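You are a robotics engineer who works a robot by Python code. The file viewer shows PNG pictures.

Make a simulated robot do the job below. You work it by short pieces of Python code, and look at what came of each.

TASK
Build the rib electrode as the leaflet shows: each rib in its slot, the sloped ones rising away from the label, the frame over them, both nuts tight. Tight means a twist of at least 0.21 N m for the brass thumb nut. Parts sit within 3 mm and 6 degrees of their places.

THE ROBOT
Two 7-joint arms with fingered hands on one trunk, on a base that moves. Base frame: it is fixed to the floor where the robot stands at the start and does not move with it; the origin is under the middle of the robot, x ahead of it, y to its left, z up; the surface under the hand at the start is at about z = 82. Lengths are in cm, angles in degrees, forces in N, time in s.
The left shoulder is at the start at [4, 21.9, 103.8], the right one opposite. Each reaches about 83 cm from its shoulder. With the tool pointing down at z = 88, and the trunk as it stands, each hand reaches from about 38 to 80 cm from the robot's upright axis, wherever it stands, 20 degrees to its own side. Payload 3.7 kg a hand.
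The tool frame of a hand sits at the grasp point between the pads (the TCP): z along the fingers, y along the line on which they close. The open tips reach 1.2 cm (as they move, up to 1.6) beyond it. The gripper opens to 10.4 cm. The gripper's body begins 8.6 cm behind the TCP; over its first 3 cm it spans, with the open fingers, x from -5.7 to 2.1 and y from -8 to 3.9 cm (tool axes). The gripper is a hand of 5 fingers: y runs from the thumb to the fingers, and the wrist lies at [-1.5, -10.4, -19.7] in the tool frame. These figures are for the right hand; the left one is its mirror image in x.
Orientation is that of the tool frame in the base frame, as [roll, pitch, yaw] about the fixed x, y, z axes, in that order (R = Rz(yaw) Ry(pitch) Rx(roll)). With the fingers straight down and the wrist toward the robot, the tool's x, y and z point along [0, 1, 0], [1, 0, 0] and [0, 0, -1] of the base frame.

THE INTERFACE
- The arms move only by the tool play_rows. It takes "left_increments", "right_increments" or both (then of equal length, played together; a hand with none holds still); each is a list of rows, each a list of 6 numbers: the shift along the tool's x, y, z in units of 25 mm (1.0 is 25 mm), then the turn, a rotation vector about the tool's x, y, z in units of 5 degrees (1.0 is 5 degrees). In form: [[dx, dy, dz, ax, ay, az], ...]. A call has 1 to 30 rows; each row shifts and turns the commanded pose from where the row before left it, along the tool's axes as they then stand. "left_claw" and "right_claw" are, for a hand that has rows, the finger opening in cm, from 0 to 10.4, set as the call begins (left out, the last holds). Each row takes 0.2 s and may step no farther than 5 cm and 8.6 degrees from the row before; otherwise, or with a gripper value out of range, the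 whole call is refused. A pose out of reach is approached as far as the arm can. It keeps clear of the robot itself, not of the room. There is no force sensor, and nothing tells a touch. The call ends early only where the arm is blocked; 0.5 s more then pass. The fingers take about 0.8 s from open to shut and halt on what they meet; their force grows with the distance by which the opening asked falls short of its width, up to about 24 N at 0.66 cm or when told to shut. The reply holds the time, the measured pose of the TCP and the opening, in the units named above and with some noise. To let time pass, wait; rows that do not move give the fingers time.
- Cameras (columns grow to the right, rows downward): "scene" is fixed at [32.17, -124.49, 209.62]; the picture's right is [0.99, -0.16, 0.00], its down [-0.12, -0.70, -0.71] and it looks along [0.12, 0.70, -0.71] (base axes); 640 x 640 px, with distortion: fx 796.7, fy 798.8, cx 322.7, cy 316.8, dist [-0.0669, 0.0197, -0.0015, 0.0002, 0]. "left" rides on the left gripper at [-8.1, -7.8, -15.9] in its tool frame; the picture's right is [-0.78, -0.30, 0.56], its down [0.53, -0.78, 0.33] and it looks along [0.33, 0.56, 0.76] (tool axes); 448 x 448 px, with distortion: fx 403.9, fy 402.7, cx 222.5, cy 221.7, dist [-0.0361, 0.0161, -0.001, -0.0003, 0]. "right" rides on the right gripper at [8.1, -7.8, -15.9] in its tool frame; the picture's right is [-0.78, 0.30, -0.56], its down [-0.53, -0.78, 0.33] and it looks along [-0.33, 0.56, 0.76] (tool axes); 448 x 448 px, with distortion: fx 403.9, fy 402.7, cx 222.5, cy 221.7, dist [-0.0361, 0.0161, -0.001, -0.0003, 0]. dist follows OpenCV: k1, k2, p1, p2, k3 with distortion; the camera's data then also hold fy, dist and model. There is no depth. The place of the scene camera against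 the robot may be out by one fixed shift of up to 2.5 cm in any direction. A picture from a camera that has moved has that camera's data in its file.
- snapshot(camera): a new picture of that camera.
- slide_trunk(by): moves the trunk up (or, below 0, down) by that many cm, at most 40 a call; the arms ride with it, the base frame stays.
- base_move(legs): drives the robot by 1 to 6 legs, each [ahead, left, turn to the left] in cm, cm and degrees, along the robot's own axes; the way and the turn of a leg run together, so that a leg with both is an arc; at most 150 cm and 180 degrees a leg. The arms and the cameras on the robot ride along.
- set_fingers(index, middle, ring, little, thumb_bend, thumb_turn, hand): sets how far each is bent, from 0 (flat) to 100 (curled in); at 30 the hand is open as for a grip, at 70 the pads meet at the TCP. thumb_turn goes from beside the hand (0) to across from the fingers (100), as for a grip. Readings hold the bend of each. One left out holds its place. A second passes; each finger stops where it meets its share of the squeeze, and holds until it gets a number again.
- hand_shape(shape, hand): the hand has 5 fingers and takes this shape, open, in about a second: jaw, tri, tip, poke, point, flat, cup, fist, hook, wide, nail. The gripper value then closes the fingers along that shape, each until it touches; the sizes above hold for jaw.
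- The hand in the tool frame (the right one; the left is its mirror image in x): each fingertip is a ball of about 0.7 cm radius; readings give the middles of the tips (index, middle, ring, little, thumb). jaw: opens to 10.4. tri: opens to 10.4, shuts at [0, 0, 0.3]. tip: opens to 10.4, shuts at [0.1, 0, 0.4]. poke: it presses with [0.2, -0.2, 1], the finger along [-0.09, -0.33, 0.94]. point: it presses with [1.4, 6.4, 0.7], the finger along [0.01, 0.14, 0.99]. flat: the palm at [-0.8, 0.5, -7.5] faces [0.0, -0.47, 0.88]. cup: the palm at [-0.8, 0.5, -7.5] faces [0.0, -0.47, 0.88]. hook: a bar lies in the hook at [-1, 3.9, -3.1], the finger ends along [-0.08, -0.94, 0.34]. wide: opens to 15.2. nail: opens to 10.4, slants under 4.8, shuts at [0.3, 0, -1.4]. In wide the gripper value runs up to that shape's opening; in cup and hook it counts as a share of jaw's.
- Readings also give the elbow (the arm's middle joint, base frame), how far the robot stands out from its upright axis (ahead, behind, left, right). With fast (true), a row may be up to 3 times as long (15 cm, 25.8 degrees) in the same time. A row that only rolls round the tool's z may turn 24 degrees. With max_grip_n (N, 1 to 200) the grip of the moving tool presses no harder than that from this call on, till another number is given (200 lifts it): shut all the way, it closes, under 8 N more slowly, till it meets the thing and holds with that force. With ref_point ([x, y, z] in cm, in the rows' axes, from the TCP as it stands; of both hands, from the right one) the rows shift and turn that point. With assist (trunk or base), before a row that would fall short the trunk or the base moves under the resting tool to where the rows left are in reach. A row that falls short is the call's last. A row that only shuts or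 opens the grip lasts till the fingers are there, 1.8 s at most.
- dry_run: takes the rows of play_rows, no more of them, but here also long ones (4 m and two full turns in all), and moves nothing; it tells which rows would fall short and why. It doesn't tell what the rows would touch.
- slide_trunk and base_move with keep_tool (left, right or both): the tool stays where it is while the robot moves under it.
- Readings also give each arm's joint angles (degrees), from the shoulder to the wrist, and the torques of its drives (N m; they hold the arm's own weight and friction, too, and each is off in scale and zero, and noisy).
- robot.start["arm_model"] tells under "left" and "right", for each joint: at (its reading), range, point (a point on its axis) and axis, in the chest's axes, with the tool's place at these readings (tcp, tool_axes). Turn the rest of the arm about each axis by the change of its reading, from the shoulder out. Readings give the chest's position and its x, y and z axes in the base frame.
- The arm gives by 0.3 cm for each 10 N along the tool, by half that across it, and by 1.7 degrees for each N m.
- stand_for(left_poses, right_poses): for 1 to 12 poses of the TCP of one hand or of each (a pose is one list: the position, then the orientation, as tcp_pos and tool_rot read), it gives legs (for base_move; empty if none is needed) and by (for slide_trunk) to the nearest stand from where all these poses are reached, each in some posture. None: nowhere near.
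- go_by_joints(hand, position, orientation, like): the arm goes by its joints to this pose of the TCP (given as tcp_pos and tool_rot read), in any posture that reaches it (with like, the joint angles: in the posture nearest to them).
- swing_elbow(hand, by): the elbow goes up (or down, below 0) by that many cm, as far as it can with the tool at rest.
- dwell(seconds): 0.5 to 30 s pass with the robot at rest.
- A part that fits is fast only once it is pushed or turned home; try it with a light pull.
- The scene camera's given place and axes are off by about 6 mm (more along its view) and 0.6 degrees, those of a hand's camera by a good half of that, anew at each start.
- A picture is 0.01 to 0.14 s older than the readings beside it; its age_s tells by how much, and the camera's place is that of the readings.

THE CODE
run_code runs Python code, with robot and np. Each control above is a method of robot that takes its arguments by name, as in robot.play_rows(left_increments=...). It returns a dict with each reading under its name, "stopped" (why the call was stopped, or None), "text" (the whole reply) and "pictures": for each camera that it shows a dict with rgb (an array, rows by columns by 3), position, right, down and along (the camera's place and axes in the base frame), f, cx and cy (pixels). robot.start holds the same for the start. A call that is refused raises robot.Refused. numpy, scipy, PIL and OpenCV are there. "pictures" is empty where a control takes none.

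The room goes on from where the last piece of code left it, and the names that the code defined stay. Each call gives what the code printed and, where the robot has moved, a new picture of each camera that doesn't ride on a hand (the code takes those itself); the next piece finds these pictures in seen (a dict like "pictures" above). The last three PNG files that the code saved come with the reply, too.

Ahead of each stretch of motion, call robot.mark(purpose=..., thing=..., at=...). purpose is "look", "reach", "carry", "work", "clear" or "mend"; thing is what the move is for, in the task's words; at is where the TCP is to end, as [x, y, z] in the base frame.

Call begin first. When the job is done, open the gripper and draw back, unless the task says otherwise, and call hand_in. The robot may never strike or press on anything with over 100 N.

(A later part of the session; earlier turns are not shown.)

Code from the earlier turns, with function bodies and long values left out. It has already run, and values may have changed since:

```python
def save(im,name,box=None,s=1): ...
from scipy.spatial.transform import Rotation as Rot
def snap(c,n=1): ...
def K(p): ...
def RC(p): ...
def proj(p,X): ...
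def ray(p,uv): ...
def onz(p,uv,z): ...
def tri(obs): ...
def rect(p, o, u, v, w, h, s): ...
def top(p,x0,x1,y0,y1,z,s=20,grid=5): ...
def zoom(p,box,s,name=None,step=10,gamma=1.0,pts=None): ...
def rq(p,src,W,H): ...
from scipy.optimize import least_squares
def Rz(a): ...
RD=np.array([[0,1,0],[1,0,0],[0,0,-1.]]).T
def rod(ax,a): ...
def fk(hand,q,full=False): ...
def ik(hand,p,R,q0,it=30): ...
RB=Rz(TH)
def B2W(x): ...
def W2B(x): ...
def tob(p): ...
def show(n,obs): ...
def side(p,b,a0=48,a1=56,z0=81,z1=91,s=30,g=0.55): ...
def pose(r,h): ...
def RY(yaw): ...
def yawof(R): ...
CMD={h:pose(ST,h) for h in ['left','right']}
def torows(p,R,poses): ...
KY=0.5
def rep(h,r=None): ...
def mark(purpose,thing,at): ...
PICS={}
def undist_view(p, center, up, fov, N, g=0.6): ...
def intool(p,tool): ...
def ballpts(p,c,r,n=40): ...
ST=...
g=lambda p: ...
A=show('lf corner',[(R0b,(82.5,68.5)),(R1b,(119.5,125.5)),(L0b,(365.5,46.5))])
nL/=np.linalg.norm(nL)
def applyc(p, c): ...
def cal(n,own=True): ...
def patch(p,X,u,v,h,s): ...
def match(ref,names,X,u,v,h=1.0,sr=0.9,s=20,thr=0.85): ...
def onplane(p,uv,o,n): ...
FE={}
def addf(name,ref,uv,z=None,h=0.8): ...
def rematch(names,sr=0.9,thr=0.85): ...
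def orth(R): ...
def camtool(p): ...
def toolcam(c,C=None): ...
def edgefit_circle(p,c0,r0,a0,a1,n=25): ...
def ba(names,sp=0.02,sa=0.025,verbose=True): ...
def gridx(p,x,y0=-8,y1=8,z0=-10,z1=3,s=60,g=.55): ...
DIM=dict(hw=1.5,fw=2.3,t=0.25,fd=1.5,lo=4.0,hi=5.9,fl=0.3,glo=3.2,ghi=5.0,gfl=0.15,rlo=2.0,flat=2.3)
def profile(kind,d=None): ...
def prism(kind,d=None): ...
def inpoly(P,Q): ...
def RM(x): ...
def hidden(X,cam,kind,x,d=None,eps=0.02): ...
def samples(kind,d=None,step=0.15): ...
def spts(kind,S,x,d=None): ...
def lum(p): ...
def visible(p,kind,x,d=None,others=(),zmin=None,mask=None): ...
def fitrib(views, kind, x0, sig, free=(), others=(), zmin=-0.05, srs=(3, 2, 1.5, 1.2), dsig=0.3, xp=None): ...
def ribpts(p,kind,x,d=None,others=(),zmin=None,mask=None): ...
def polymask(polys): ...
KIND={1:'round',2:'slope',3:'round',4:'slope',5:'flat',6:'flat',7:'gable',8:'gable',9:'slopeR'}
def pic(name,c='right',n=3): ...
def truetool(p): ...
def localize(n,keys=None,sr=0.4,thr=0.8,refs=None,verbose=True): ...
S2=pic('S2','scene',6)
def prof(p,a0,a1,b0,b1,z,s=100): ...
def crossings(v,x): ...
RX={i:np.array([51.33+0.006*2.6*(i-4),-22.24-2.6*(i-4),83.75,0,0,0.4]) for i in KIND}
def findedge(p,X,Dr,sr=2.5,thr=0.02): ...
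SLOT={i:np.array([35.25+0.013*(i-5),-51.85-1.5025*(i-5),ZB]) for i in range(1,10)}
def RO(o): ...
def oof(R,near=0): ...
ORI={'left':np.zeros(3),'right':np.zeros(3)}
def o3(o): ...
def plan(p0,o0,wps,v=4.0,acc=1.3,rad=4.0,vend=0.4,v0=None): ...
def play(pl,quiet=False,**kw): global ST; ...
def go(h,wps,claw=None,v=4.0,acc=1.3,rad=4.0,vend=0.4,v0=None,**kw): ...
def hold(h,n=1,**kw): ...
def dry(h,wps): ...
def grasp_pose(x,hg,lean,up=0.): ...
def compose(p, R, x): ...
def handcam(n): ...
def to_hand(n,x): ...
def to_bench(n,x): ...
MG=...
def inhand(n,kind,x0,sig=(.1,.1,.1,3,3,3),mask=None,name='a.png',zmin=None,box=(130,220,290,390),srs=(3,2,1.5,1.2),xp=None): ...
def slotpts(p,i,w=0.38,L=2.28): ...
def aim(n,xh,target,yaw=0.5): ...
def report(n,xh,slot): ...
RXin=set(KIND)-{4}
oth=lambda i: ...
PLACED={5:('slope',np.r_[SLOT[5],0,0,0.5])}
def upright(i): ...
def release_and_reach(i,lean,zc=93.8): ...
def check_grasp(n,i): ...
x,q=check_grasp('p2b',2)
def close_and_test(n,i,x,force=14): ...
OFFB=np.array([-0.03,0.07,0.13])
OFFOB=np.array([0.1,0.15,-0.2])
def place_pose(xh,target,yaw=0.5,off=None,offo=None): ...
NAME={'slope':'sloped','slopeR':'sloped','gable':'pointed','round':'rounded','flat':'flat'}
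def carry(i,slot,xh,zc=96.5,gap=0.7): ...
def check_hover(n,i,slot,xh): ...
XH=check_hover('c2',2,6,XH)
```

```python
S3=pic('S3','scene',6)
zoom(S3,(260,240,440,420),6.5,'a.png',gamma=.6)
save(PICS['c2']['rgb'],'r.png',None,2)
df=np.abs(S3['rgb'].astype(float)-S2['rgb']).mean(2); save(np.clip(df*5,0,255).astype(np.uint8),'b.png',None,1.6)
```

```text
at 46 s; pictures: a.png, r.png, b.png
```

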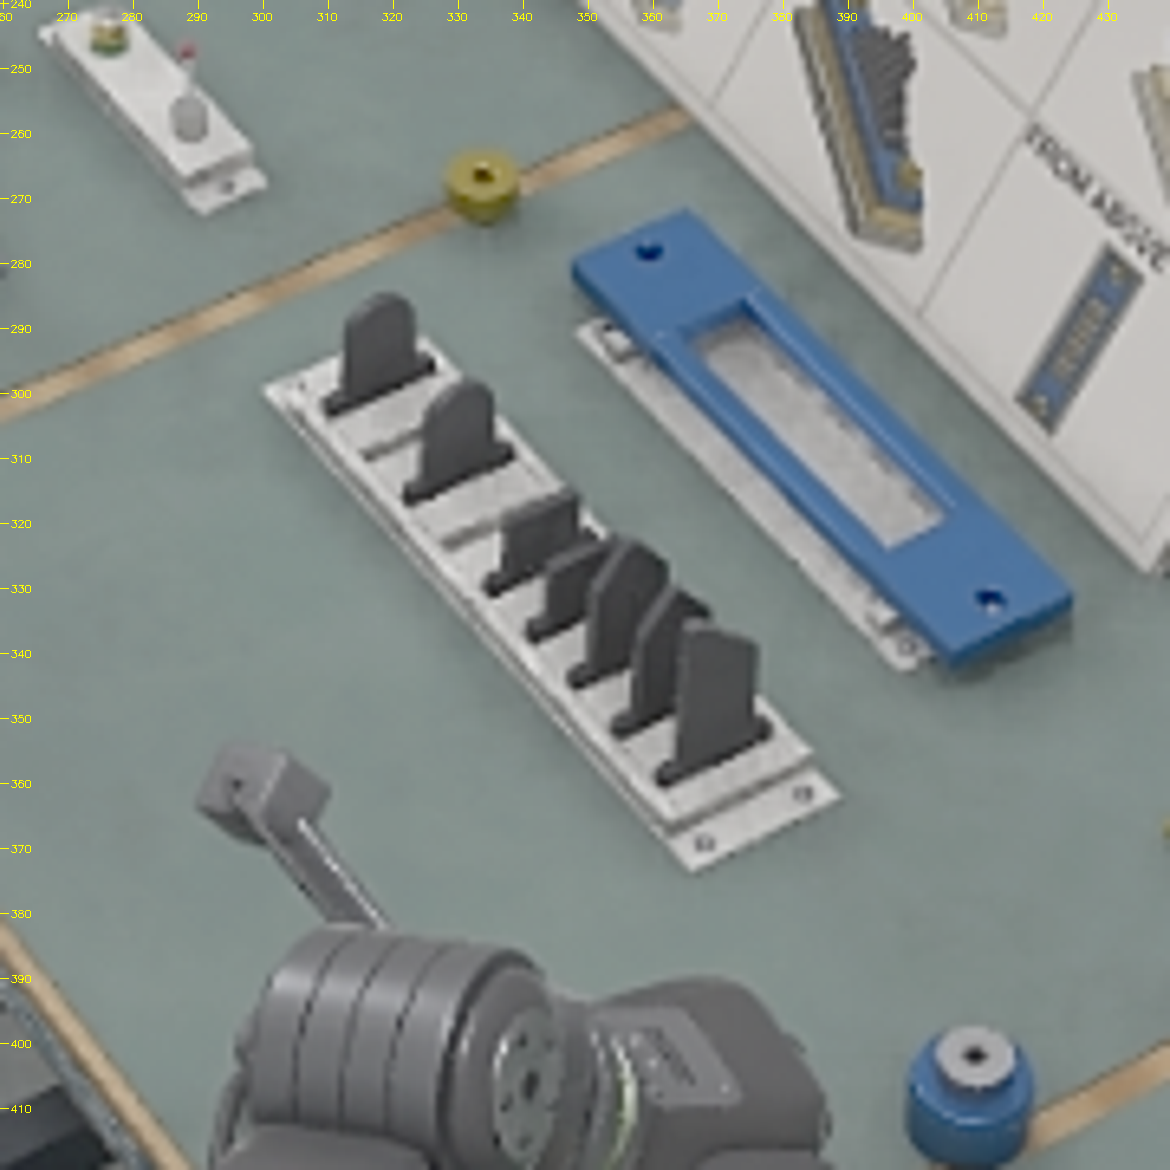

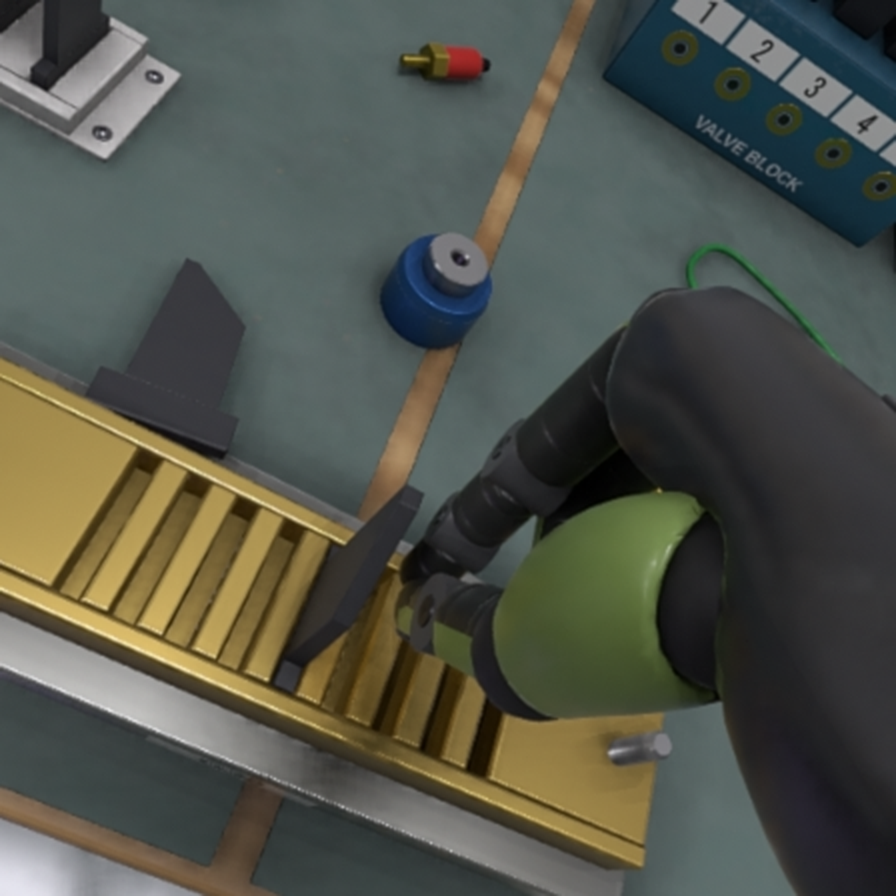

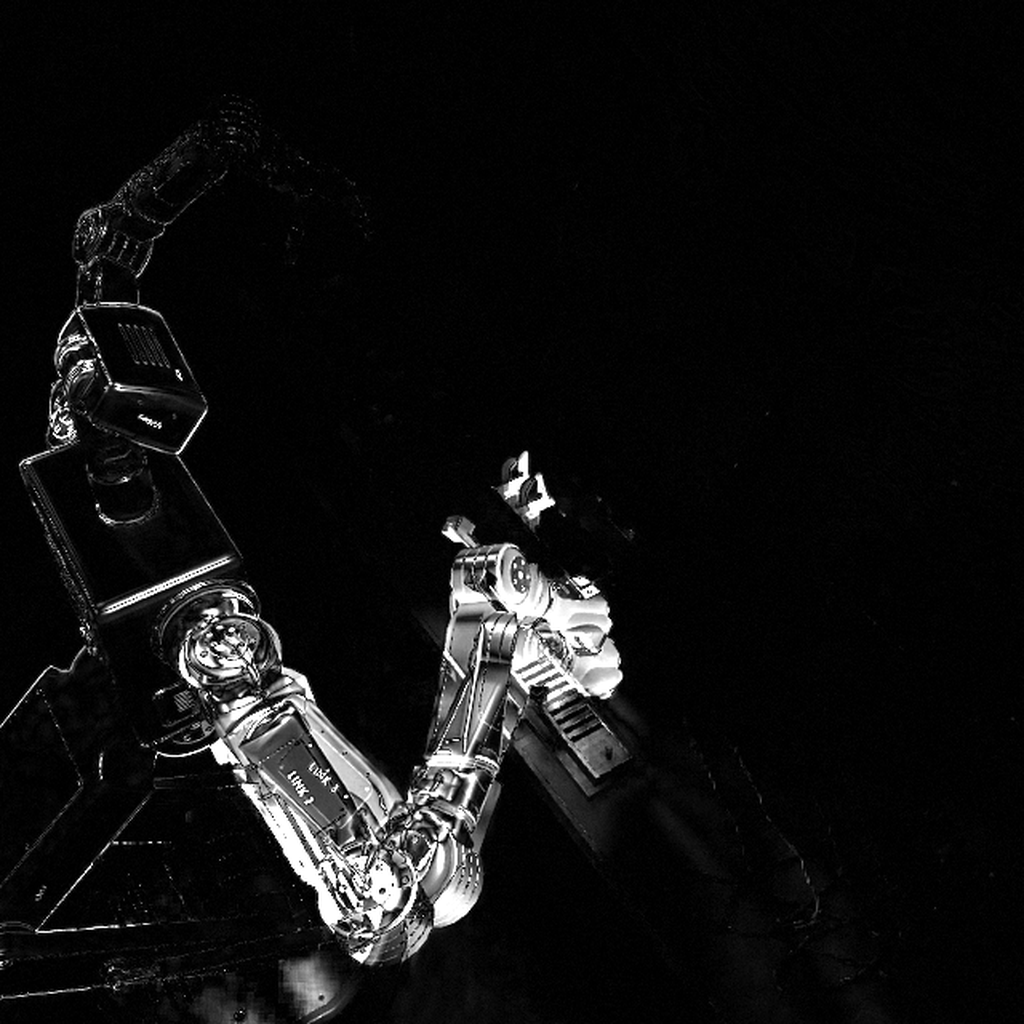

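```python
c=cal('c2')
zoom(c,(20,115,150,245),9,'a.png',gamma=.5)
print(onz(c,[(94,130),(122,163)],82.5).round(2))
# local axes: u (toward high side)=+b, w (up)=+a, v = w x u
Rl=np.array([[0,1,0],[0,0,1],[1,0,0.]]).T
Rl=Rot.from_euler('y',11,degrees=True).as_matrix()@Rl
x0=np.r_[40.2,-44.4,83.4,np.degrees(Rot.from_matrix(Rl).as_rotvec())]
print(ribpts(c,'slope',x0)[::12].round(0).tolist())
zoom(c,(20,115,150,245),9,'b.png',gamma=.5,pts=ribpts(c,'slope',x0))
print(onz(cal('b1'),[(85,428)],82),tri([(cal('b1'),(85,428)),(cal('b2'),(141,445))]))
```

```text
[[ 46.   -42.99  82.5 ]
 [ 44.61 -45.87  82.5 ]]
[[99.0, 218.0], [99.0, 194.0], [111.0, 177.0], [116.0, 157.0], [106.0, 138.0], [88.0, 137.0], [76.0, 151.0], [63.0, 167.0], [37.0, 177.0], [50.0, 197.0], [78.0, 211.0], [101.0, 216.0], [106.0, 186.0], [32.0, 193.0], [60.0, 208.0], [88.0, 222.0]]
[[ 28.81622409 -53.05665548  82.        ]] (array([ 28.90411073, -53.0639697 ,  82.08629992]), [array([ 1.1, -1.3]), array([-1.2,  1.5])])
at 46 s; pictures: a.png, b.png
```

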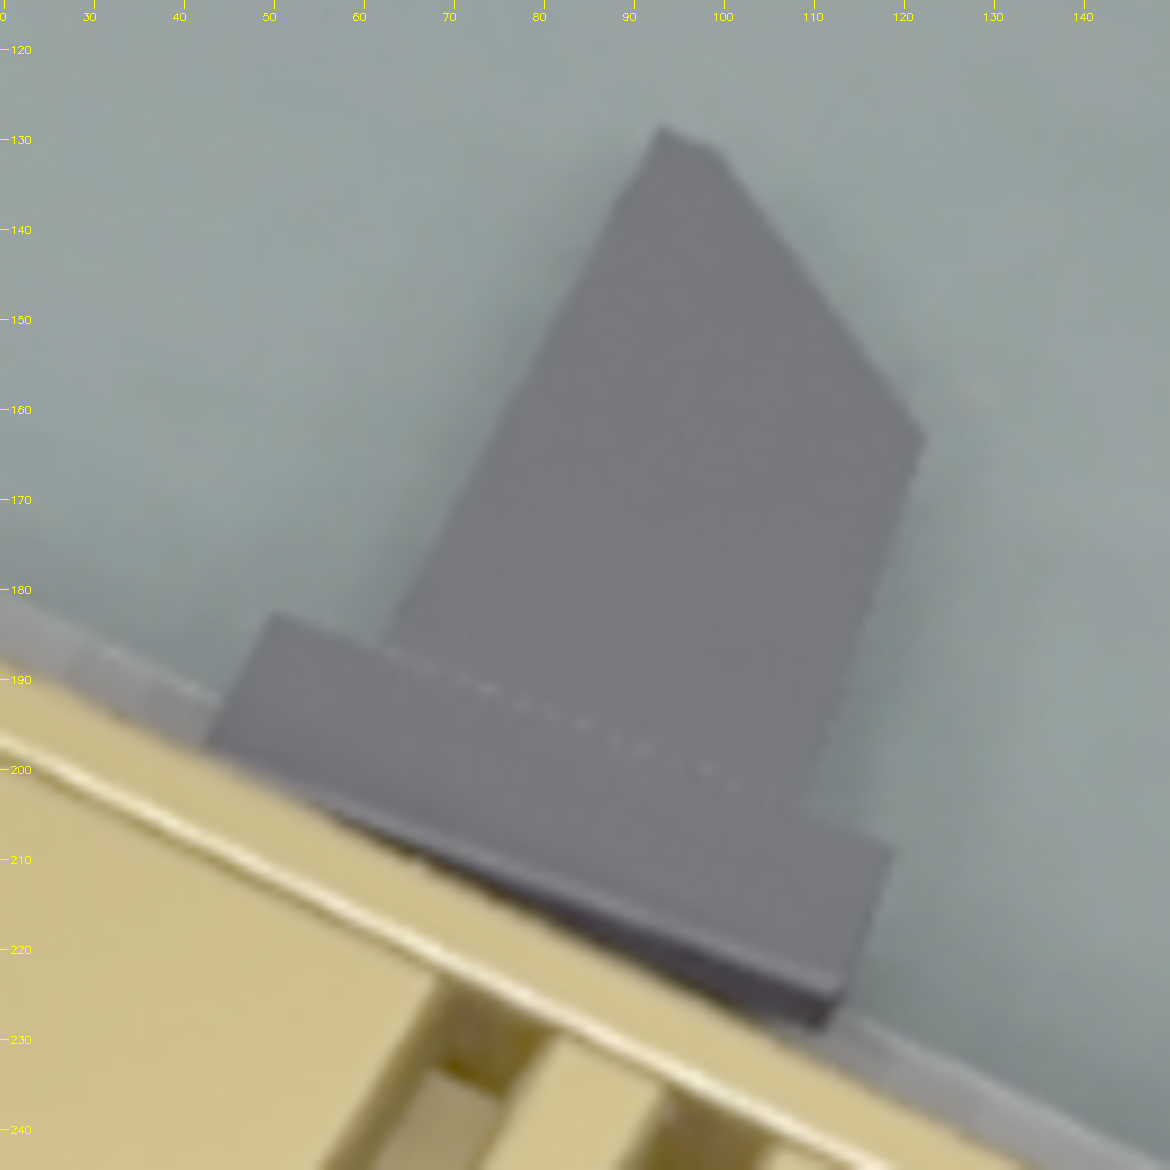

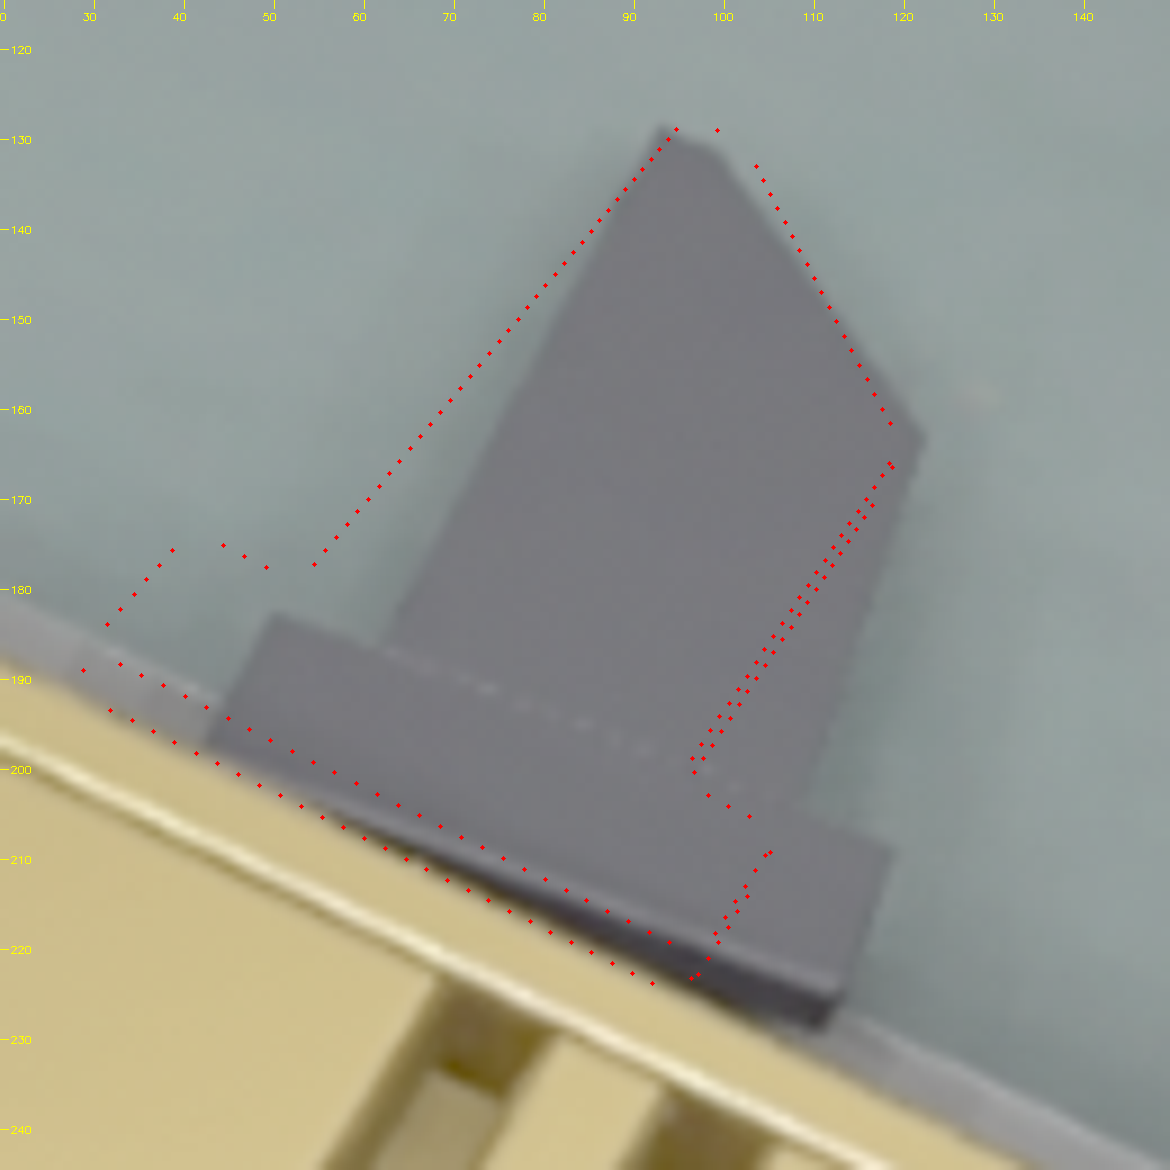

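```python
d=DIM
P3=np.array([(d['hw'],d['t'],d['hi']),(d['hw']-d['fl'],d['t'],d['hi']),(-d['hw'],d['t'],d['lo']),(-d['hw'],d['t'],0),(-d['fw'],d['t'],0),(-d['fw'],d['t'],-d['fd']),(d['fw'],d['t'],-d['fd']),(d['fw'],d['t'],0),(d['hw'],d['t'],0),(-d['fw'],-d['t'],-d['fd'])])
U=np.array([(93,128.7),(99,131),(122.5,163),(109,204.5),(119,209),(113,225),(42.5,197),(50,182.5),(62.3,186.5),(111,229.5)])
def resL(x):
    R=RM(x); tip=x[:3]+R@[d['hw']-.2,-d['t'],d['hi']]
    return np.r_[(proj(c,P3@R.T+x[:3])-U).ravel()/.6,(tip[2]-81.93)/.05]
s=least_squares(resL,x0); XL=s.x; print(XL.round(2),s.fun.round(1)); print(RM(XL).round(3))
for nm,q in [('foot L',(2.2,-.25,-1.3)),('foot R',(-2.2,-.25,-1.3)),('lo',(-1.42,-.25,4)),('pinch',(0,0,2.6))]: print(nm,(XL[:3]+RM(XL)@q).round(2))
addf('gNL','b2',(0,0),83.4); del FE['gNL']
print(tri([(cal('R0'),(82,289.8)),(cal('R1'),(17,348))]), tri([(cal('b1'),(244,447)),(cal('S0'),(368,500))]))
print(onz(cal('R0'),(73.3,369.8),83.4), onz(cal('R0'),(82,289.8),83.4))
```

```text
[ 40.25 -45.16  83.34  74.56  83.09  71.16] [-0.5 -0.8  0.6  0.3  0.1  1.7 -3.2  0.2 -0.4  0.3  0.8 -1.2 -0.   0.3
  0.7 -0.3  1.2  1.3  0.4 -1.5  0.7]
[[-0.143  0.195  0.97 ]
 [ 0.989 -0.015  0.149]
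 [ 0.043  0.981 -0.19 ]]
foot L [ 38.62 -43.17  83.44]
foot R [ 39.25 -47.52  83.24]
lo [ 44.28 -45.96  82.27]
pinch [ 42.77 -44.77  82.84]
(array([ 39.33059632, -39.56719086,  82.68798958]), [array([0.1, 0.3]), array([ 0. , -0.4])]) (array([ 31.38177213, -64.70417763,  82.9988746 ]), [array([-1.7,  2.7]), array([ 1.1, -0.5])])
[ 30.98887364 -39.4612303   83.4       ] [ 39.19884403 -39.36774056  83.4       ]
at 46 s; pictures: none, as the robot has not moved
```

```python
def chest(r=None):
    r=r or ST; return W2B(r['chest position']), RB.T@np.array(r['chest axes']).T
def ikb(h,p,R,q0,dz=0,shift=(0,0),turn=0,it=40):
    cp,cR=chest(); cR=Rz(turn)@cR; cp=cp+[shift[0],shift[1],dz]
    return ik(h,cR.T@(np.asarray(p)-cp),cR.T@R,q0,it)
def track(h,poses,q0,n=8,**kw):
    q=np.array(q0,float); p0,R0=CMD[h]; out=[]
    for p1,R1 in poses:
        rv=Rot.from_matrix(R1@R0.T).as_rotvec()
        for t in np.linspace(0,1,n+1)[1:]:
            q,e=ikb(h,p0+(np.array(p1)-p0)*t,Rot.from_rotvec(rv*t).as_matrix()@R0,q,**kw)
        out.append((q.round().astype(int).tolist(),round(float(e),1))); p0,R0=np.array(p1,float),R1
    return out
pin=XL[:3]+RM(XL)@[0,0,2.6]
q0=ST['right_joint angles']
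print(chest())
for rel in [-100,-70,-60,-50]:
    R=RM(XL)@Rz(180)@RO((0,rel,0)); o=oof(R,-90)
    Rp=RO((-179.5,rel,0))
    for dz in [0,12,19]:
        print(rel,o.round(),dz,track('right',[((40,-47,96),RO((-80,0,0))),(pin,R),((38,-48,96),RO((-130,0,0))),(SLOT[4]+[0,0,3],Rp)],q0,dz=dz)[1::2])
```

```text
(array([ -3.94232427, -20.35537962, 104.01      ]), array([[ 9.99982505e-01, -2.04917310e-03,  3.33412882e-04],
       [ 2.04917310e-03,  9.99982505e-01, -2.42561023e-04],
       [-3.00000000e-04,  2.00000000e-04,  1.00000000e+00]]))
-100 [-82.   1.   2.] 0 [([94, 39, -98, 104, -107, 113, -38], 0.0), ([99, -2, -147, 72, -56, 115, 87], 12.8)]
-100 [-82.   1.   2.] 12 [([70, 38, -87, 98, -128, 111, -40], 0.0), ([75, -3, -147, 46, -69, 115, 83], 11.3)]
-100 [-82.   1.   2.] 19 [([55, 34, -78, 91, -141, 108, -45], 0.0), ([50, -11, -147, 2, -99, 115, 57], 8.9)]
-70 [-82.  31.   2.] 0 [([102, 23, -117, 75, -85, 115, -64], 0.0), ([111, 8, -147, 84, -56, 115, 74], 1.8)]
-70 [-82.  31.   2.] 12 [([80, 23, -102, 67, -105, 115, -64], 0.0), ([91, 8, -144, 71, -66, 115, 77], 0.0)]
-70 [-82.  31.   2.] 19 [([66, 19, -89, 57, -123, 114, -70], 0.0), ([78, 6, -140, 57, -74, 115, 74], 0.0)]
-60 [-82.  41.   2.] 0 [([103, 15, -129, 63, -76, 115, -76], 0.0), ([114, 13, -144, 86, -56, 115, 70], 0.0)]
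-60 [-82.  41.   2.] 12 [([81, 15, -112, 53, -97, 115, -75], 0.0), ([92, 16, -134, 76, -70, 115, 75], 0.0)]
-60 [-82.  41.   2.] 19 [([67, 10, -95, 39, -119, 114, -82], 0.0), ([79, 14, -128, 65, -80, 115, 73], 0.0)]
-50 [-82.  51.   2.] 0 [([103, 4, -146, 51, -63, 115, -91], 0.0), ([119, 15, -147, 89, -52, 109, 62], 0.0)]
-50 [-82.  51.   2.] 12 [([81, 4, -128, 33, -85, 115, -91], 0.0), ([92, 23, -126, 81, -73, 114, 71], 0.0)]
-50 [-82.  51.   2.] 19 [([65, -5, -95, 7, -125, 111, -103], 0.7), ([56, -11, -147, 2, -73, 115, 25], 10.6)]
at 46 s; pictures: none, as the robot has not moved
```

```python
p0=np.array([51.32,-17.2,86.78]); pt=CMD['right'][0]
pl=plan(p0,[0.8,-10,0],[([p0[0],p0[1],96.5],[.8,-10,0]),([pt[0],pt[1],96.5],ORI['right']),(pt,ORI['right'])],v=3.4,acc=0.7,rad=[4,2.5],v0=[0.35,0.45,0.6],vend=0.3)
Q=np.array([p for p,_ in pl]); print(len(Q)); print((Q[-9:]-[0,-0.19,4.25]).round(2))
x5,_=fitrib([(cal('c2'),None)],'slope',np.r_[SLOT[5],0,0,.5],[.1,.1,.1,2,2,2]); print(x5[:3]-SLOT[5])
print(ST['right_fingertips'],ST['right_bend'])
```

```text
23
[[ 40.24 -42.36  92.25]
 [ 38.96 -45.3   92.25]
 [ 37.67 -48.24  92.25]
 [ 36.39 -51.18  92.24]
 [ 35.49 -53.23  90.74]
 [ 35.44 -53.35  88.48]
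 [ 35.44 -53.35  86.88]
 [ 35.44 -53.35  85.93]
 [ 35.44 -53.35  85.65]]
slope x [ 35.1  -51.8   85.02   1.63   3.68   1.21] +- [0.03 0.02 0.08 0.22 0.53 0.24] {} n 111 med 0.25
[-0.15343781  0.05222236 -0.05392763]
[[0.17, 0.35, 0.38], [-0.81, -0.31, -5.48], [-2.53, -0.57, -6.29], [-3.68, -0.67, -6.81], [-0.09, -0.36, 0.27]] [70.0, 98.0, 100.0, 100.0, 70.0, 100.0]
at 46 s; pictures: none, as the robot has not moved
```

```python
def plan(p0,o0,wps,v=4.0,acc=1.3,rad=4.0,vend=0.4,v0=None,vc=None):
    pts=[np.r_[p0,o3(o0)*KY]]+[np.r_[np.asarray(p,float),o3(y)*KY] for p,y in wps]
    dense=[pts[0]]; lim=[v]
    for i in range(1,len(pts)-1):
        a,b,c=pts[i-1],pts[i],pts[i+1]
        la,lc=np.linalg.norm(a-b),np.linalg.norm(c-b)
        ra=rad[i-1] if np.ndim(rad) else rad
        r=min(ra,la*(0.5 if i>1 else 0.9),lc*(0.5 if i<len(pts)-2 else 0.9))
        s,e=b+(a-b)/la*r,b+(c-b)/lc*r
        vk=v if vc is None else (vc[i-1] if np.ndim(vc) else vc)
        for j,t in enumerate(np.linspace(0,1,13)): dense.append((1-t)**2*s+2*t*(1-t)*b+t*t*e); lim.append(vk if 3<=j<=9 else v)
    dense.append(pts[-1]); lim.append(v); dense=np.array(dense)
    S=np.r_[0,np.cumsum(np.linalg.norm(np.diff(dense,axis=0),axis=1))]; L=S[-1]
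    s=np.linspace(0,L,1500); V=np.full_like(s,v)
    for si,li in zip(S,lim): V=np.minimum(V,np.sqrt(li**2+2*acc*np.abs(s-si)))
    sl,vs=(0,0.35*acc) if v0 is None else v0   # slow stretch at the start: (length, speed)
    V=np.minimum(V,np.sqrt(vs**2+2*acc*np.maximum(s-sl,0))); V=np.minimum(V,np.sqrt((vend*.5)**2+2*acc*(L-s)))
    T=np.r_[0,np.cumsum(np.diff(s)/(V[1:]+V[:-1])*2)]; n=max(1,int(np.ceil(T[-1])))
    sk=np.interp(np.arange(1,n+1)*T[-1]/n,T,s)
    Q=np.stack([np.interp(sk,S,dense[:,j]) for j in range(6)],1)
    return [(q[:3],q[3:]/KY) for q in Q]
def seg(a,b,r0,r1=None,n=4):
    r1=r0 if r1 is None else r1
    return [(*(np.array(a)*(1-t)+np.array(b)*t),r0*(1-t)+r1*t) for t in np.linspace(0,1,n)]
def handballs(op,h='right'):
    w=op/2+0.75
    B=seg((0,w,.4),(0.1,w+.8,-1.2),.7)+seg((.1,w+.8,-1.2),(.4,w+1.6,-3.8),.78,.85)+seg((.4,w+1.6,-3.8),(1.2,2.6,-7.6),.85,1.1)
    B+=seg((0,-w,.3),(0,-w-.75,-1.55),.72,.8)+seg((0,-w-.75,-1.55),(0,-w-1.2,-4.2),.8,.95)+seg((0,-w-1.2,-5),(0,-3.9,-8),1.3,1.7)
    for x,dz in [(-.97,0),(-2.65,-.5),(-4.1,-1.3)]:
        B+=seg((x,3.2,-3.2+dz),(x,.3,-3.15+dz),.75)+seg((x,.3,-3.15+dz),(x,-.4,-5+dz),.7,n=3)+seg((x,3.2,-3.2+dz),(x-.3,2.5,-7.6+dz*.6),.85)
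    for x in(-4.2,-1.8,.6): B+=seg((x,1.8,-8.6),(x*.6-.7,-4,-12),1.7,2.1)
    B+=seg((-1.5,-5.8,-13.4),(-1.5,-10.4,-19.7),3.7,4.6)+[(8.5,-8.4,-16.8,2.2)]+seg((2,-9.5,-18.5),(8,-8.6,-17),.8)
    B=np.array(B)
    if h=='left': B[:,0]*=-1
    return B
BOX={'table':((28.5,90),(-120,60),(70,81.93)),'plate':((31.05,39.3),(-64.9,-39.2),(81,83.35)),'brass':((32.45,38.1),(-63.9,-39.9),(81,85.07)),
 'studL':((34.85,35.45),(-41.85,-41.25),(85,87.37)),'studR':((35.0,35.6),(-62.55,-61.95),(85,87.37)),'rack':((48.4,54.3),(-36.9,-12.8),(81,83.3)),
 'frame':((60,65.5),(-36.4,-13.2),(81,84.15)),'holder':((48.2,52),(-53.3,-49.7),(81,85.4)),'valve':((72,85),(-78,-54),(81,95)),'chuck':((34.5,43),(3,11),(81,93)),'wblock':((50.5,54.6),(-1,10),(81,86))}
def sdbox(X,b):
    lo=np.array([q[0] for q in b]);hi=np.array([q[1] for q in b]); q=np.maximum(lo-X,X-hi)
    return np.linalg.norm(np.maximum(q,0),axis=-1)+np.minimum(q.max(-1),0)
def sdrib(X,kind,x):
    L=(X-x[:3])@RM(x); P=profile(kind); Q=L[...,[0,2]]; dm=np.full(Q.shape[:-1],1e9)
    for i in range(len(P)):
        a,b=P[i],P[(i+1)%len(P)]; t=np.clip((Q-a)@(b-a)/((b-a)@(b-a)),0,1); dm=np.minimum(dm,np.linalg.norm(Q-a-t[...,None]*(b-a),axis=-1))
    dm=np.where(inpoly(P,Q),-dm,dm); dv=np.abs(L[...,1])-DIM['t']
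    return np.hypot(np.maximum(dm,0),np.maximum(dv,0))+np.minimum(np.maximum(dm,dv),0)
LOOSE={'fallen':('slope',XL)}
def clearance(h,pl,op,held=None,show=1.5,start=None,B=None):
    p0,o0=start or (CMD[h][0],ORI[h])
    Q=np.array([np.r_[p0,o3(o0)]]*3+[np.r_[p,o3(o)] for p,o in pl]+[np.r_[pl[-1][0],o3(pl[-1][1])]]*3)
    t=np.arange(0,len(Q)-1,.125); Q=np.stack([np.interp(t,np.arange(len(Q)),Q[:,j]) for j in range(6)],1)
    Q=np.stack([np.convolve(Q[:,j],np.ones(14)/14,'valid') for j in range(6)],1)
    Rs=np.array([RO(q[3:]) for q in Q]); B=handballs(op,h) if B is None else B; sets={'hand':B}
    if held is not None:
        kind,xh=held; X=spts(kind,samples(kind,step=.5),xh)[0]@RD; sets['rib']=np.c_[X,np.zeros(len(X))]
    obs={k:(lambda X,b=b:sdbox(X,b)) for k,b in BOX.items()}
    obs['leaflet']=lambda X:np.where((X[...,1]>-37)&(X[...,1]<8)&(X[...,2]<112),(A-X)@nL,50)
    for k,(kind,x) in {**{'rack%d'%i:(KIND[i],RX[i]) for i in RXin},**{'slot%d'%s:v for s,v in PLACED.items()},**LOOSE}.items(): obs[k]=lambda X,kind=kind,x=x:sdrib(X,kind,x)
    out=[]
    for sn,Bs in sets.items():
        X=Q[:,None,:3]+np.einsum('nij,kj->nki',Rs,Bs[:,:3])
        for k,f in obs.items():
            D=f(X)-Bs[:,3]; i,j=np.unravel_index(np.argmin(D),D.shape)
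            if D[i,j]<show: out.append('%s/%s %.2f (row %.1f, part %s)'%(sn,k,D[i,j],i/8-1.2,Bs[j,:3].round(1).tolist()))
    print(len(pl),'rows;','; '.join(out))
def go(h,wps,claw=None,v=4.0,acc=1.3,rad=4.0,vend=0.4,v0=None,vc=None,**kw):
    if claw is not None: kw[h+'_claw']=claw
    return play({h:plan(CMD[h][0],ORI[h],wps,v,acc,rad,vend,v0,vc)},**kw)
OFF=np.array([-0.02,0.08,-0.08]); OFFO=np.array([0.1,0.1,0.05]); PIN=np.array([0.0,-0.15,0.38])
def reach_plan(i,lean,hg,z1,z2=None):
    p0=CMD['right'][0]; o0=ORI['right']; pg,og=grasp_pose(upright(i),hg,lean)
    return plan(p0,o0,[([p0[0],p0[1],z1],o0),([pg[0],pg[1],z2 or z1],og),(pg,og)],v=4,acc=1.0,rad=[2.5,2.5],vend=.3,vc=[2.2,2.0])
PL=reach_plan(9,5,3.0,95,94)
clearance('right',PL,4.8); print(PL[-1])
```

```text
15 rows; hand/rack9 0.59 (row 15.8, part [-1.0, 0.3, -3.2]); hand/slot5 1.40 (row -1.2, part [0.0, -3.2, 0.3])
(array([ 51.58946854, -35.31041347,  87.23550467]), array([0.39976247, 4.99108637, 0.25039922]))
at 46 s; pictures: none, as the robot has not moved
```

```python
mark('reach','reversed sloped rib in the rack',PL[-1][0])
play({'right':PL},right_claw=4.8)
MO=polymask([[(448,190),(360,138),(320,144),(260,180),(215,235),(222,257),(240,257),(256,240),(268,240),(262,262),(252,280),(250,300),(236,345),(180,338),(168,365),(180,398),(260,416),(310,400),(362,365),(380,448),(448,448)]])
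def check_grasp(n,i):
    p=pic(n); t,R=localize(n); h=cal(n)
    x,d=fitrib([(h,MO)],KIND[i],RX[i],[.04,.04,.03,1,.5,.7],others=oth(i),srs=(2,1.5,1))
    ft=np.array(ST['right_fingertips']); q=((t+ft[[0,4]]@R.T)-x[:3])@RM(x)
    print('tips in rib frame',q.round(2).tolist())
    zoom(h,(110,200,300,390),5.5,'a.png',gamma=.45,pts=ribpts(h,KIND[i],x,None,oth(i),-.05,MO))
    return x,q
x,q=check_grasp('p9',9)
save(PICS['p9']['rgb'],'r.png',None,2)
```

```text
right t 50.2 cmd [ 51.59 -35.31  87.24] yaw 0.4 err [-0.12  0.13 -0.02] [0.2 0.1 0.1] grip 4.8 q [86, 38, -80, 102, -126, 84, -119]
p9 tool by camera [ 51.41 -35.28  87.03] -cmd [-0.18  0.03 -0.2 ] [0.15 0.08 0.12]
p9 n 4 med 0.51 tool [ 51.5  -35.25  87.1 ] -cmd [-0.09  0.06 -0.14] [0.16 0.05 0.13]
slopeR x [ 51.37 -35.24  83.79   0.17   1.24   0.84] +- [0.02 0.02 0.03 0.3  0.22 0.31] {} n 115 med 0.22
tips in rib frame [[3.16, -0.07, 3.01], [-3.13, 0.09, 3.0]]
at 50 s; pictures: scene, a.png, r.png
```

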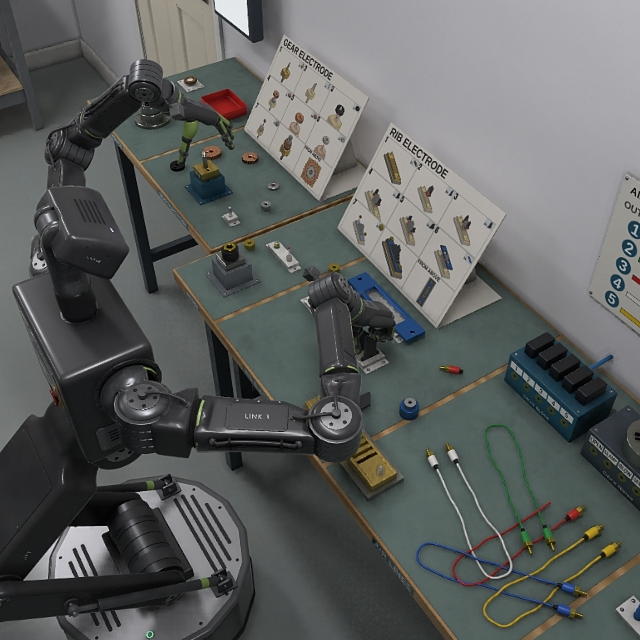

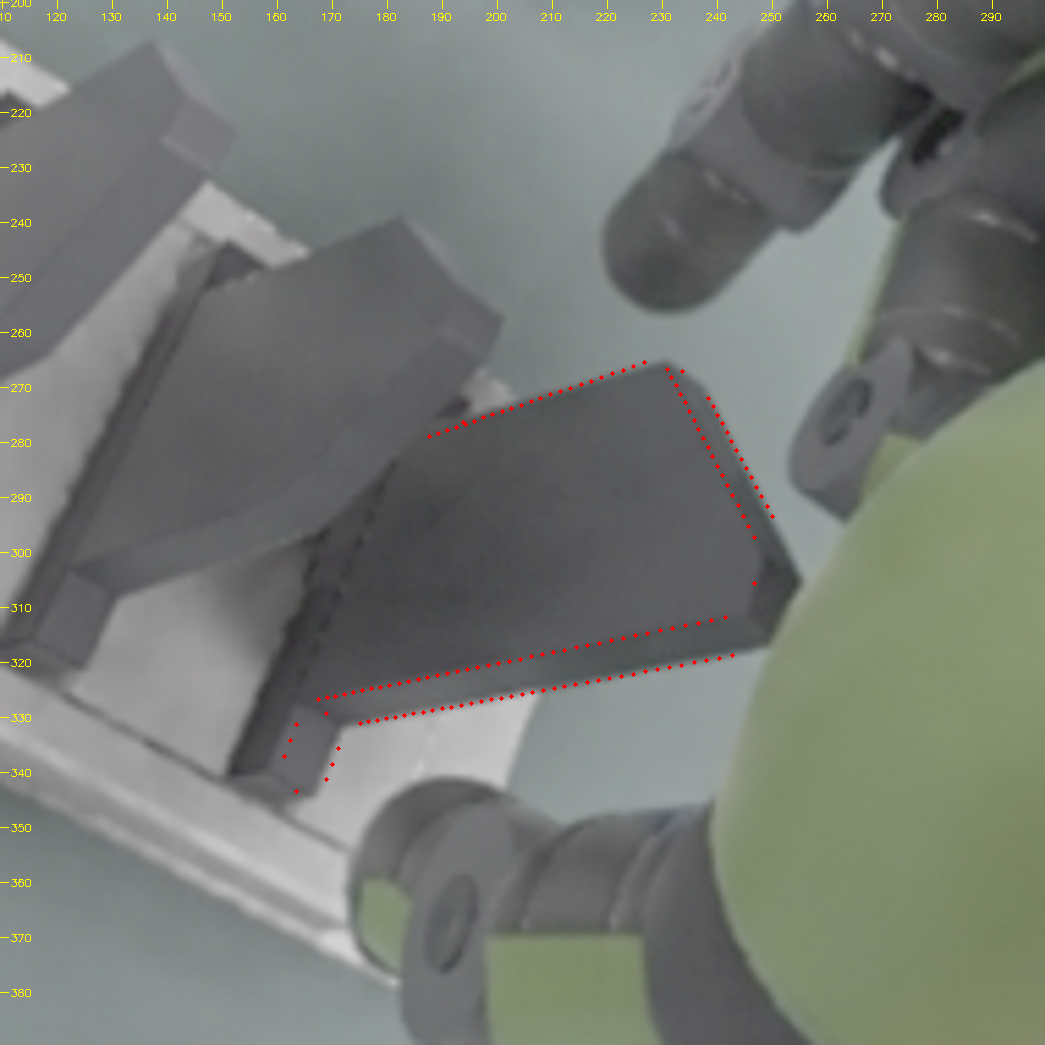

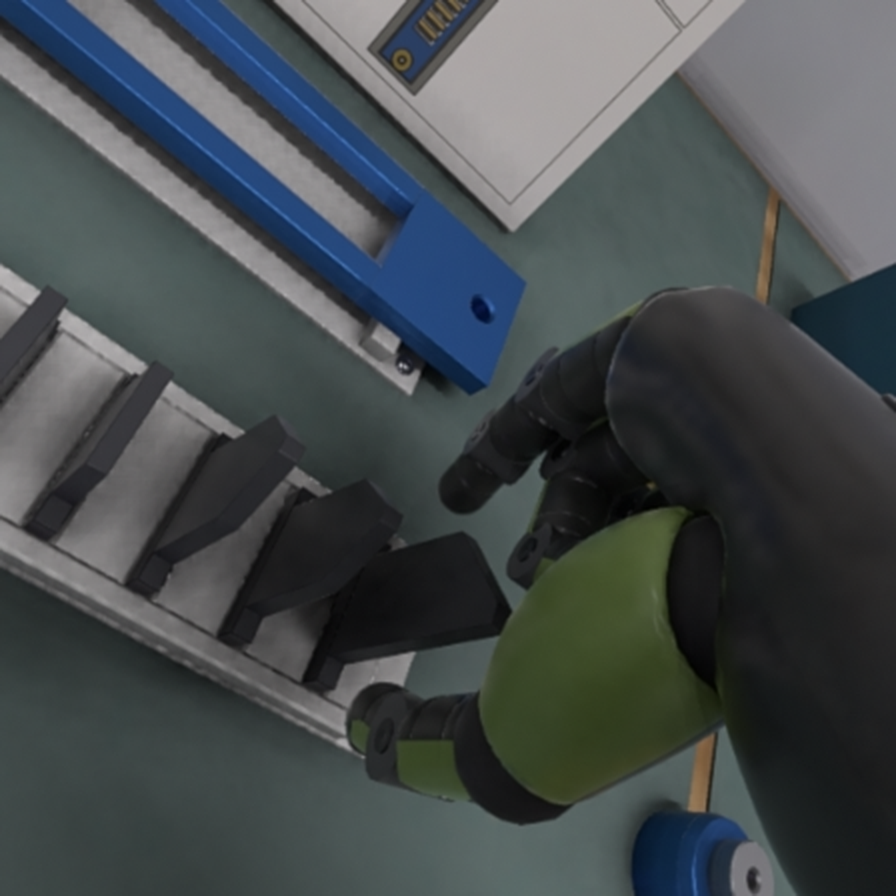

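```python
RX[9]=x
XH=close_and_test('g9',9,x,12)
pt,ot=place_pose(compose(np.zeros(3),np.eye(3),XH),SLOT[6]+[0,0,DIM['fd']+1.0],yaw=-179.5); print(pt,ot)
```

```text
right t 51.9 cmd [ 51.59 -35.31  87.24] yaw 0.4 err [-0.12  0.14 -0.04] [0.2 0.1 0.1] grip 2.49 q [86, 38, -80, 102, -126, 84, -119]
[0.11, 1.9, 0.45] [0.04, -2.08, 0.25]
g9a tool by camera [ 51.4  -35.27  87.02] -cmd [-0.19  0.04 -0.21] [0.16 0.09 0.12]
g9a n 5 med 0.35 tool [ 51.52 -35.25  87.07] -cmd [-0.06  0.06 -0.16] [0.16 0.05 0.14]
expected in hand [-0.14  0.29 -3.27  5.01  0.93  0.33]
slopeR x [-0.17  0.34 -3.24  4.97  1.35  1.27] +- [0.02 0.02 0.04 0.27 0.27 0.35] {} n 81 med 0.18
tips in rib frame [[2.0, -0.03, 2.85], [-1.98, 0.0, 2.96]]
[ 35.20175067 -53.36195519  90.50392067] [-180.8148637     4.80465832   -1.20482091]
at 52 s; pictures: scene, a.png
```

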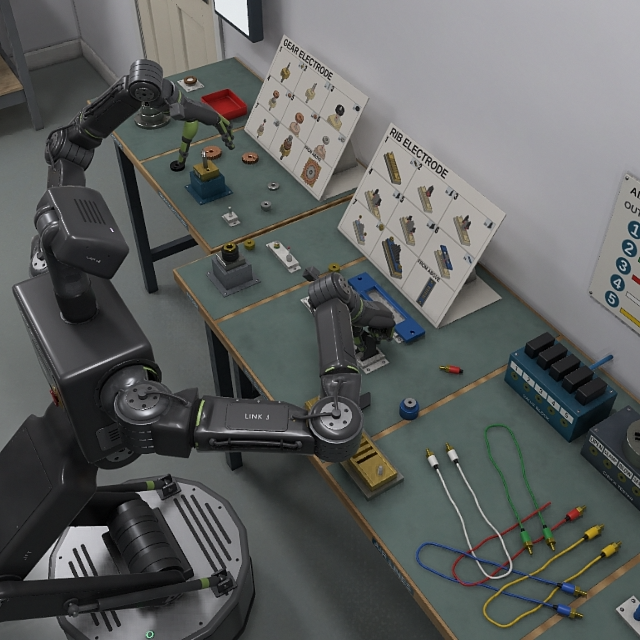

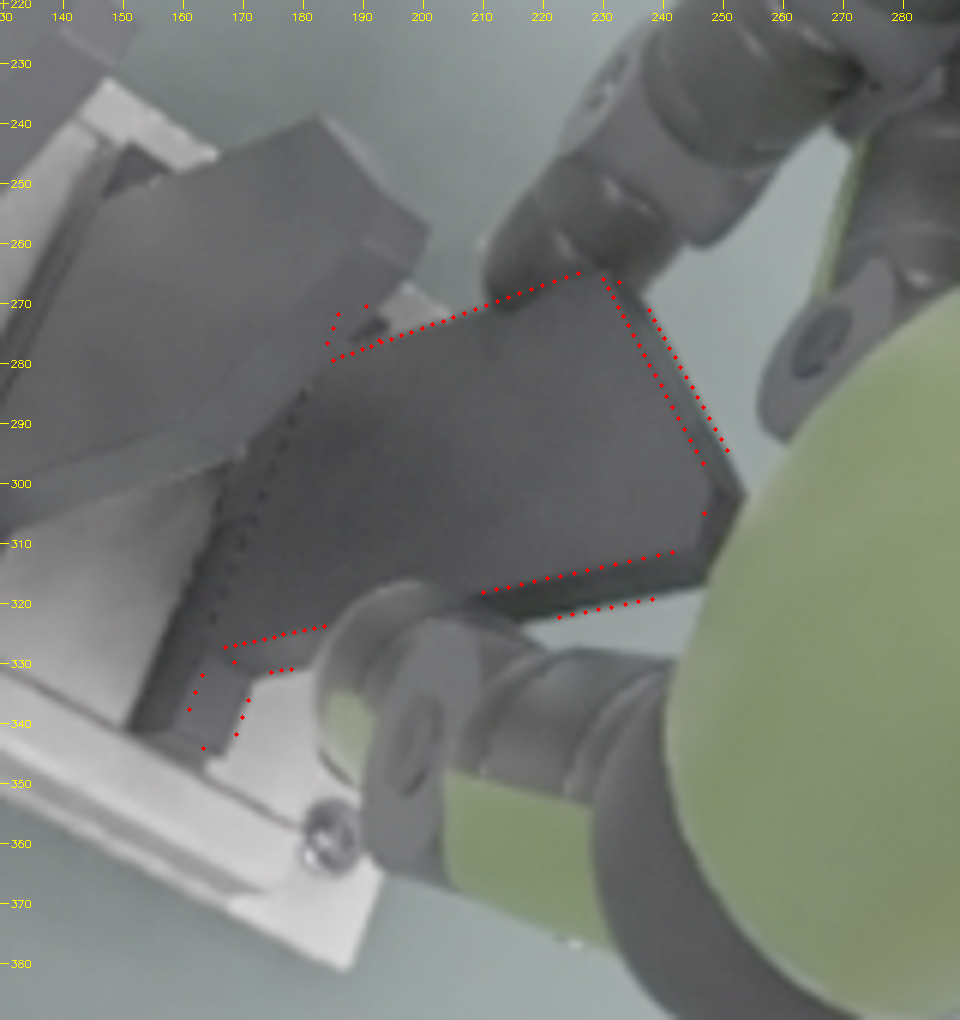

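```python
RXin.discard(9)
p0=CMD['right'][0]; o0=ORI['right']
ph=np.array([pt[0],pt[1],97.6])
PL=plan(p0,o0,[([p0[0],p0[1],97.0],o0),([41,-47,98.5],[-85,4.8,0]),(ph,ot)],v=4.0,acc=0.7,rad=[4,10],vend=.5,v0=(1.2,0.4),vc=[2.5,4])
clearance('right',PL,2.4,('slopeR',XH))
def dryrows(h,pl):
    pl=pl[1::2]+[pl[-1]] if len(pl)>30 else pl
    pl=pl[1::2]+[pl[-1]] if len(pl)>30 else pl
    return dry(h,pl)
dryrows('right',PL+[(pt-[0,0,2.3],ot)])
print(max(np.degrees(np.linalg.norm(Rot.from_matrix(RO(a[1]).T@RO(b[1])).as_rotvec())) for a,b in zip(PL,PL[1:])))
```

```text
34 rows; rib/table 0.68 (row -1.2, part [0.6, 2.0, 4.6]); rib/rack -0.69 (row -1.2, part [0.6, 2.0, 4.6])
every row is in reach
7.833537101060796
at 52 s; pictures: scene
```

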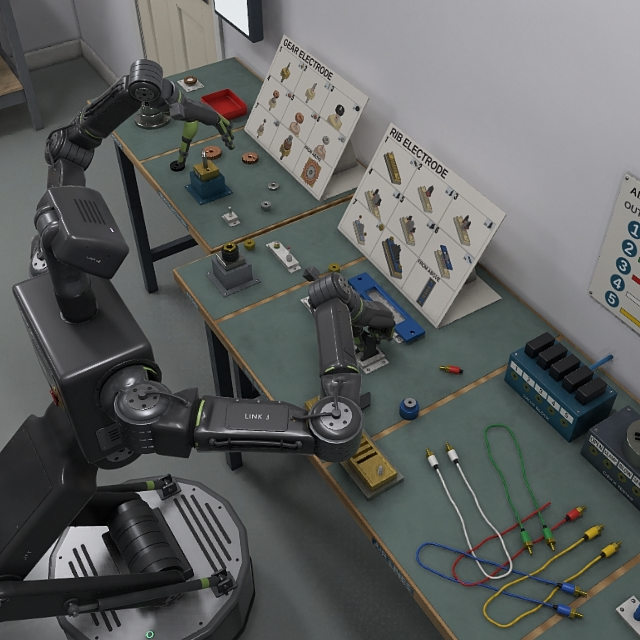

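```python
mark('carry','reversed sloped rib to slot 6',pt-[0,0,2.3])
go('right',[(p0+[0,0,2.2],o0)],v=0.9,acc=0.6,v0=(1.0,0.45),vend=1.0)
assert ST['right_grip_width']>2.0
PL=plan(CMD['right'][0],o0,[([p0[0],p0[1],97.0],o0),([41,-47,98.5],[-85,4.8,0]),(ph,ot)],v=4.15,acc=0.9,rad=[4,10],vend=.7,vc=[3,4.15])
clearance('right',PL,2.4,('slopeR',XH)); assert len(PL)<=30
play({'right':PL})
p=pic('c9');localize('c9');save(p['rgb'],'r.png',None,2.5)
```

```text
right t 53.1 cmd [ 51.59 -35.31  89.44] yaw 0.4 err [-0.16 -0.06  0.06] [0.2 0.1 0.1] grip 2.37 q [89, 38, -79, 102, -124, 86, -120]
29 rows; 
right t 59.9 cmd [ 35.2  -53.36  97.6 ] yaw -180.8 err [0.12 0.2  0.08] [-0.2 -0.   0.2] grip 2.32 q [135, 43, -140, 82, -37, 115, 24]
c9 tool by camera [ 35.28 -53.28  97.69] -cmd [0.07 0.08 0.09] [-0.1  -0.06  0.21]
c9 n 5 med 0.35 tool [ 35.17 -53.24  97.64] -cmd [-0.03  0.12  0.04] [-0.11 -0.02  0.24]
at 60 s; pictures: scene, r.png
```

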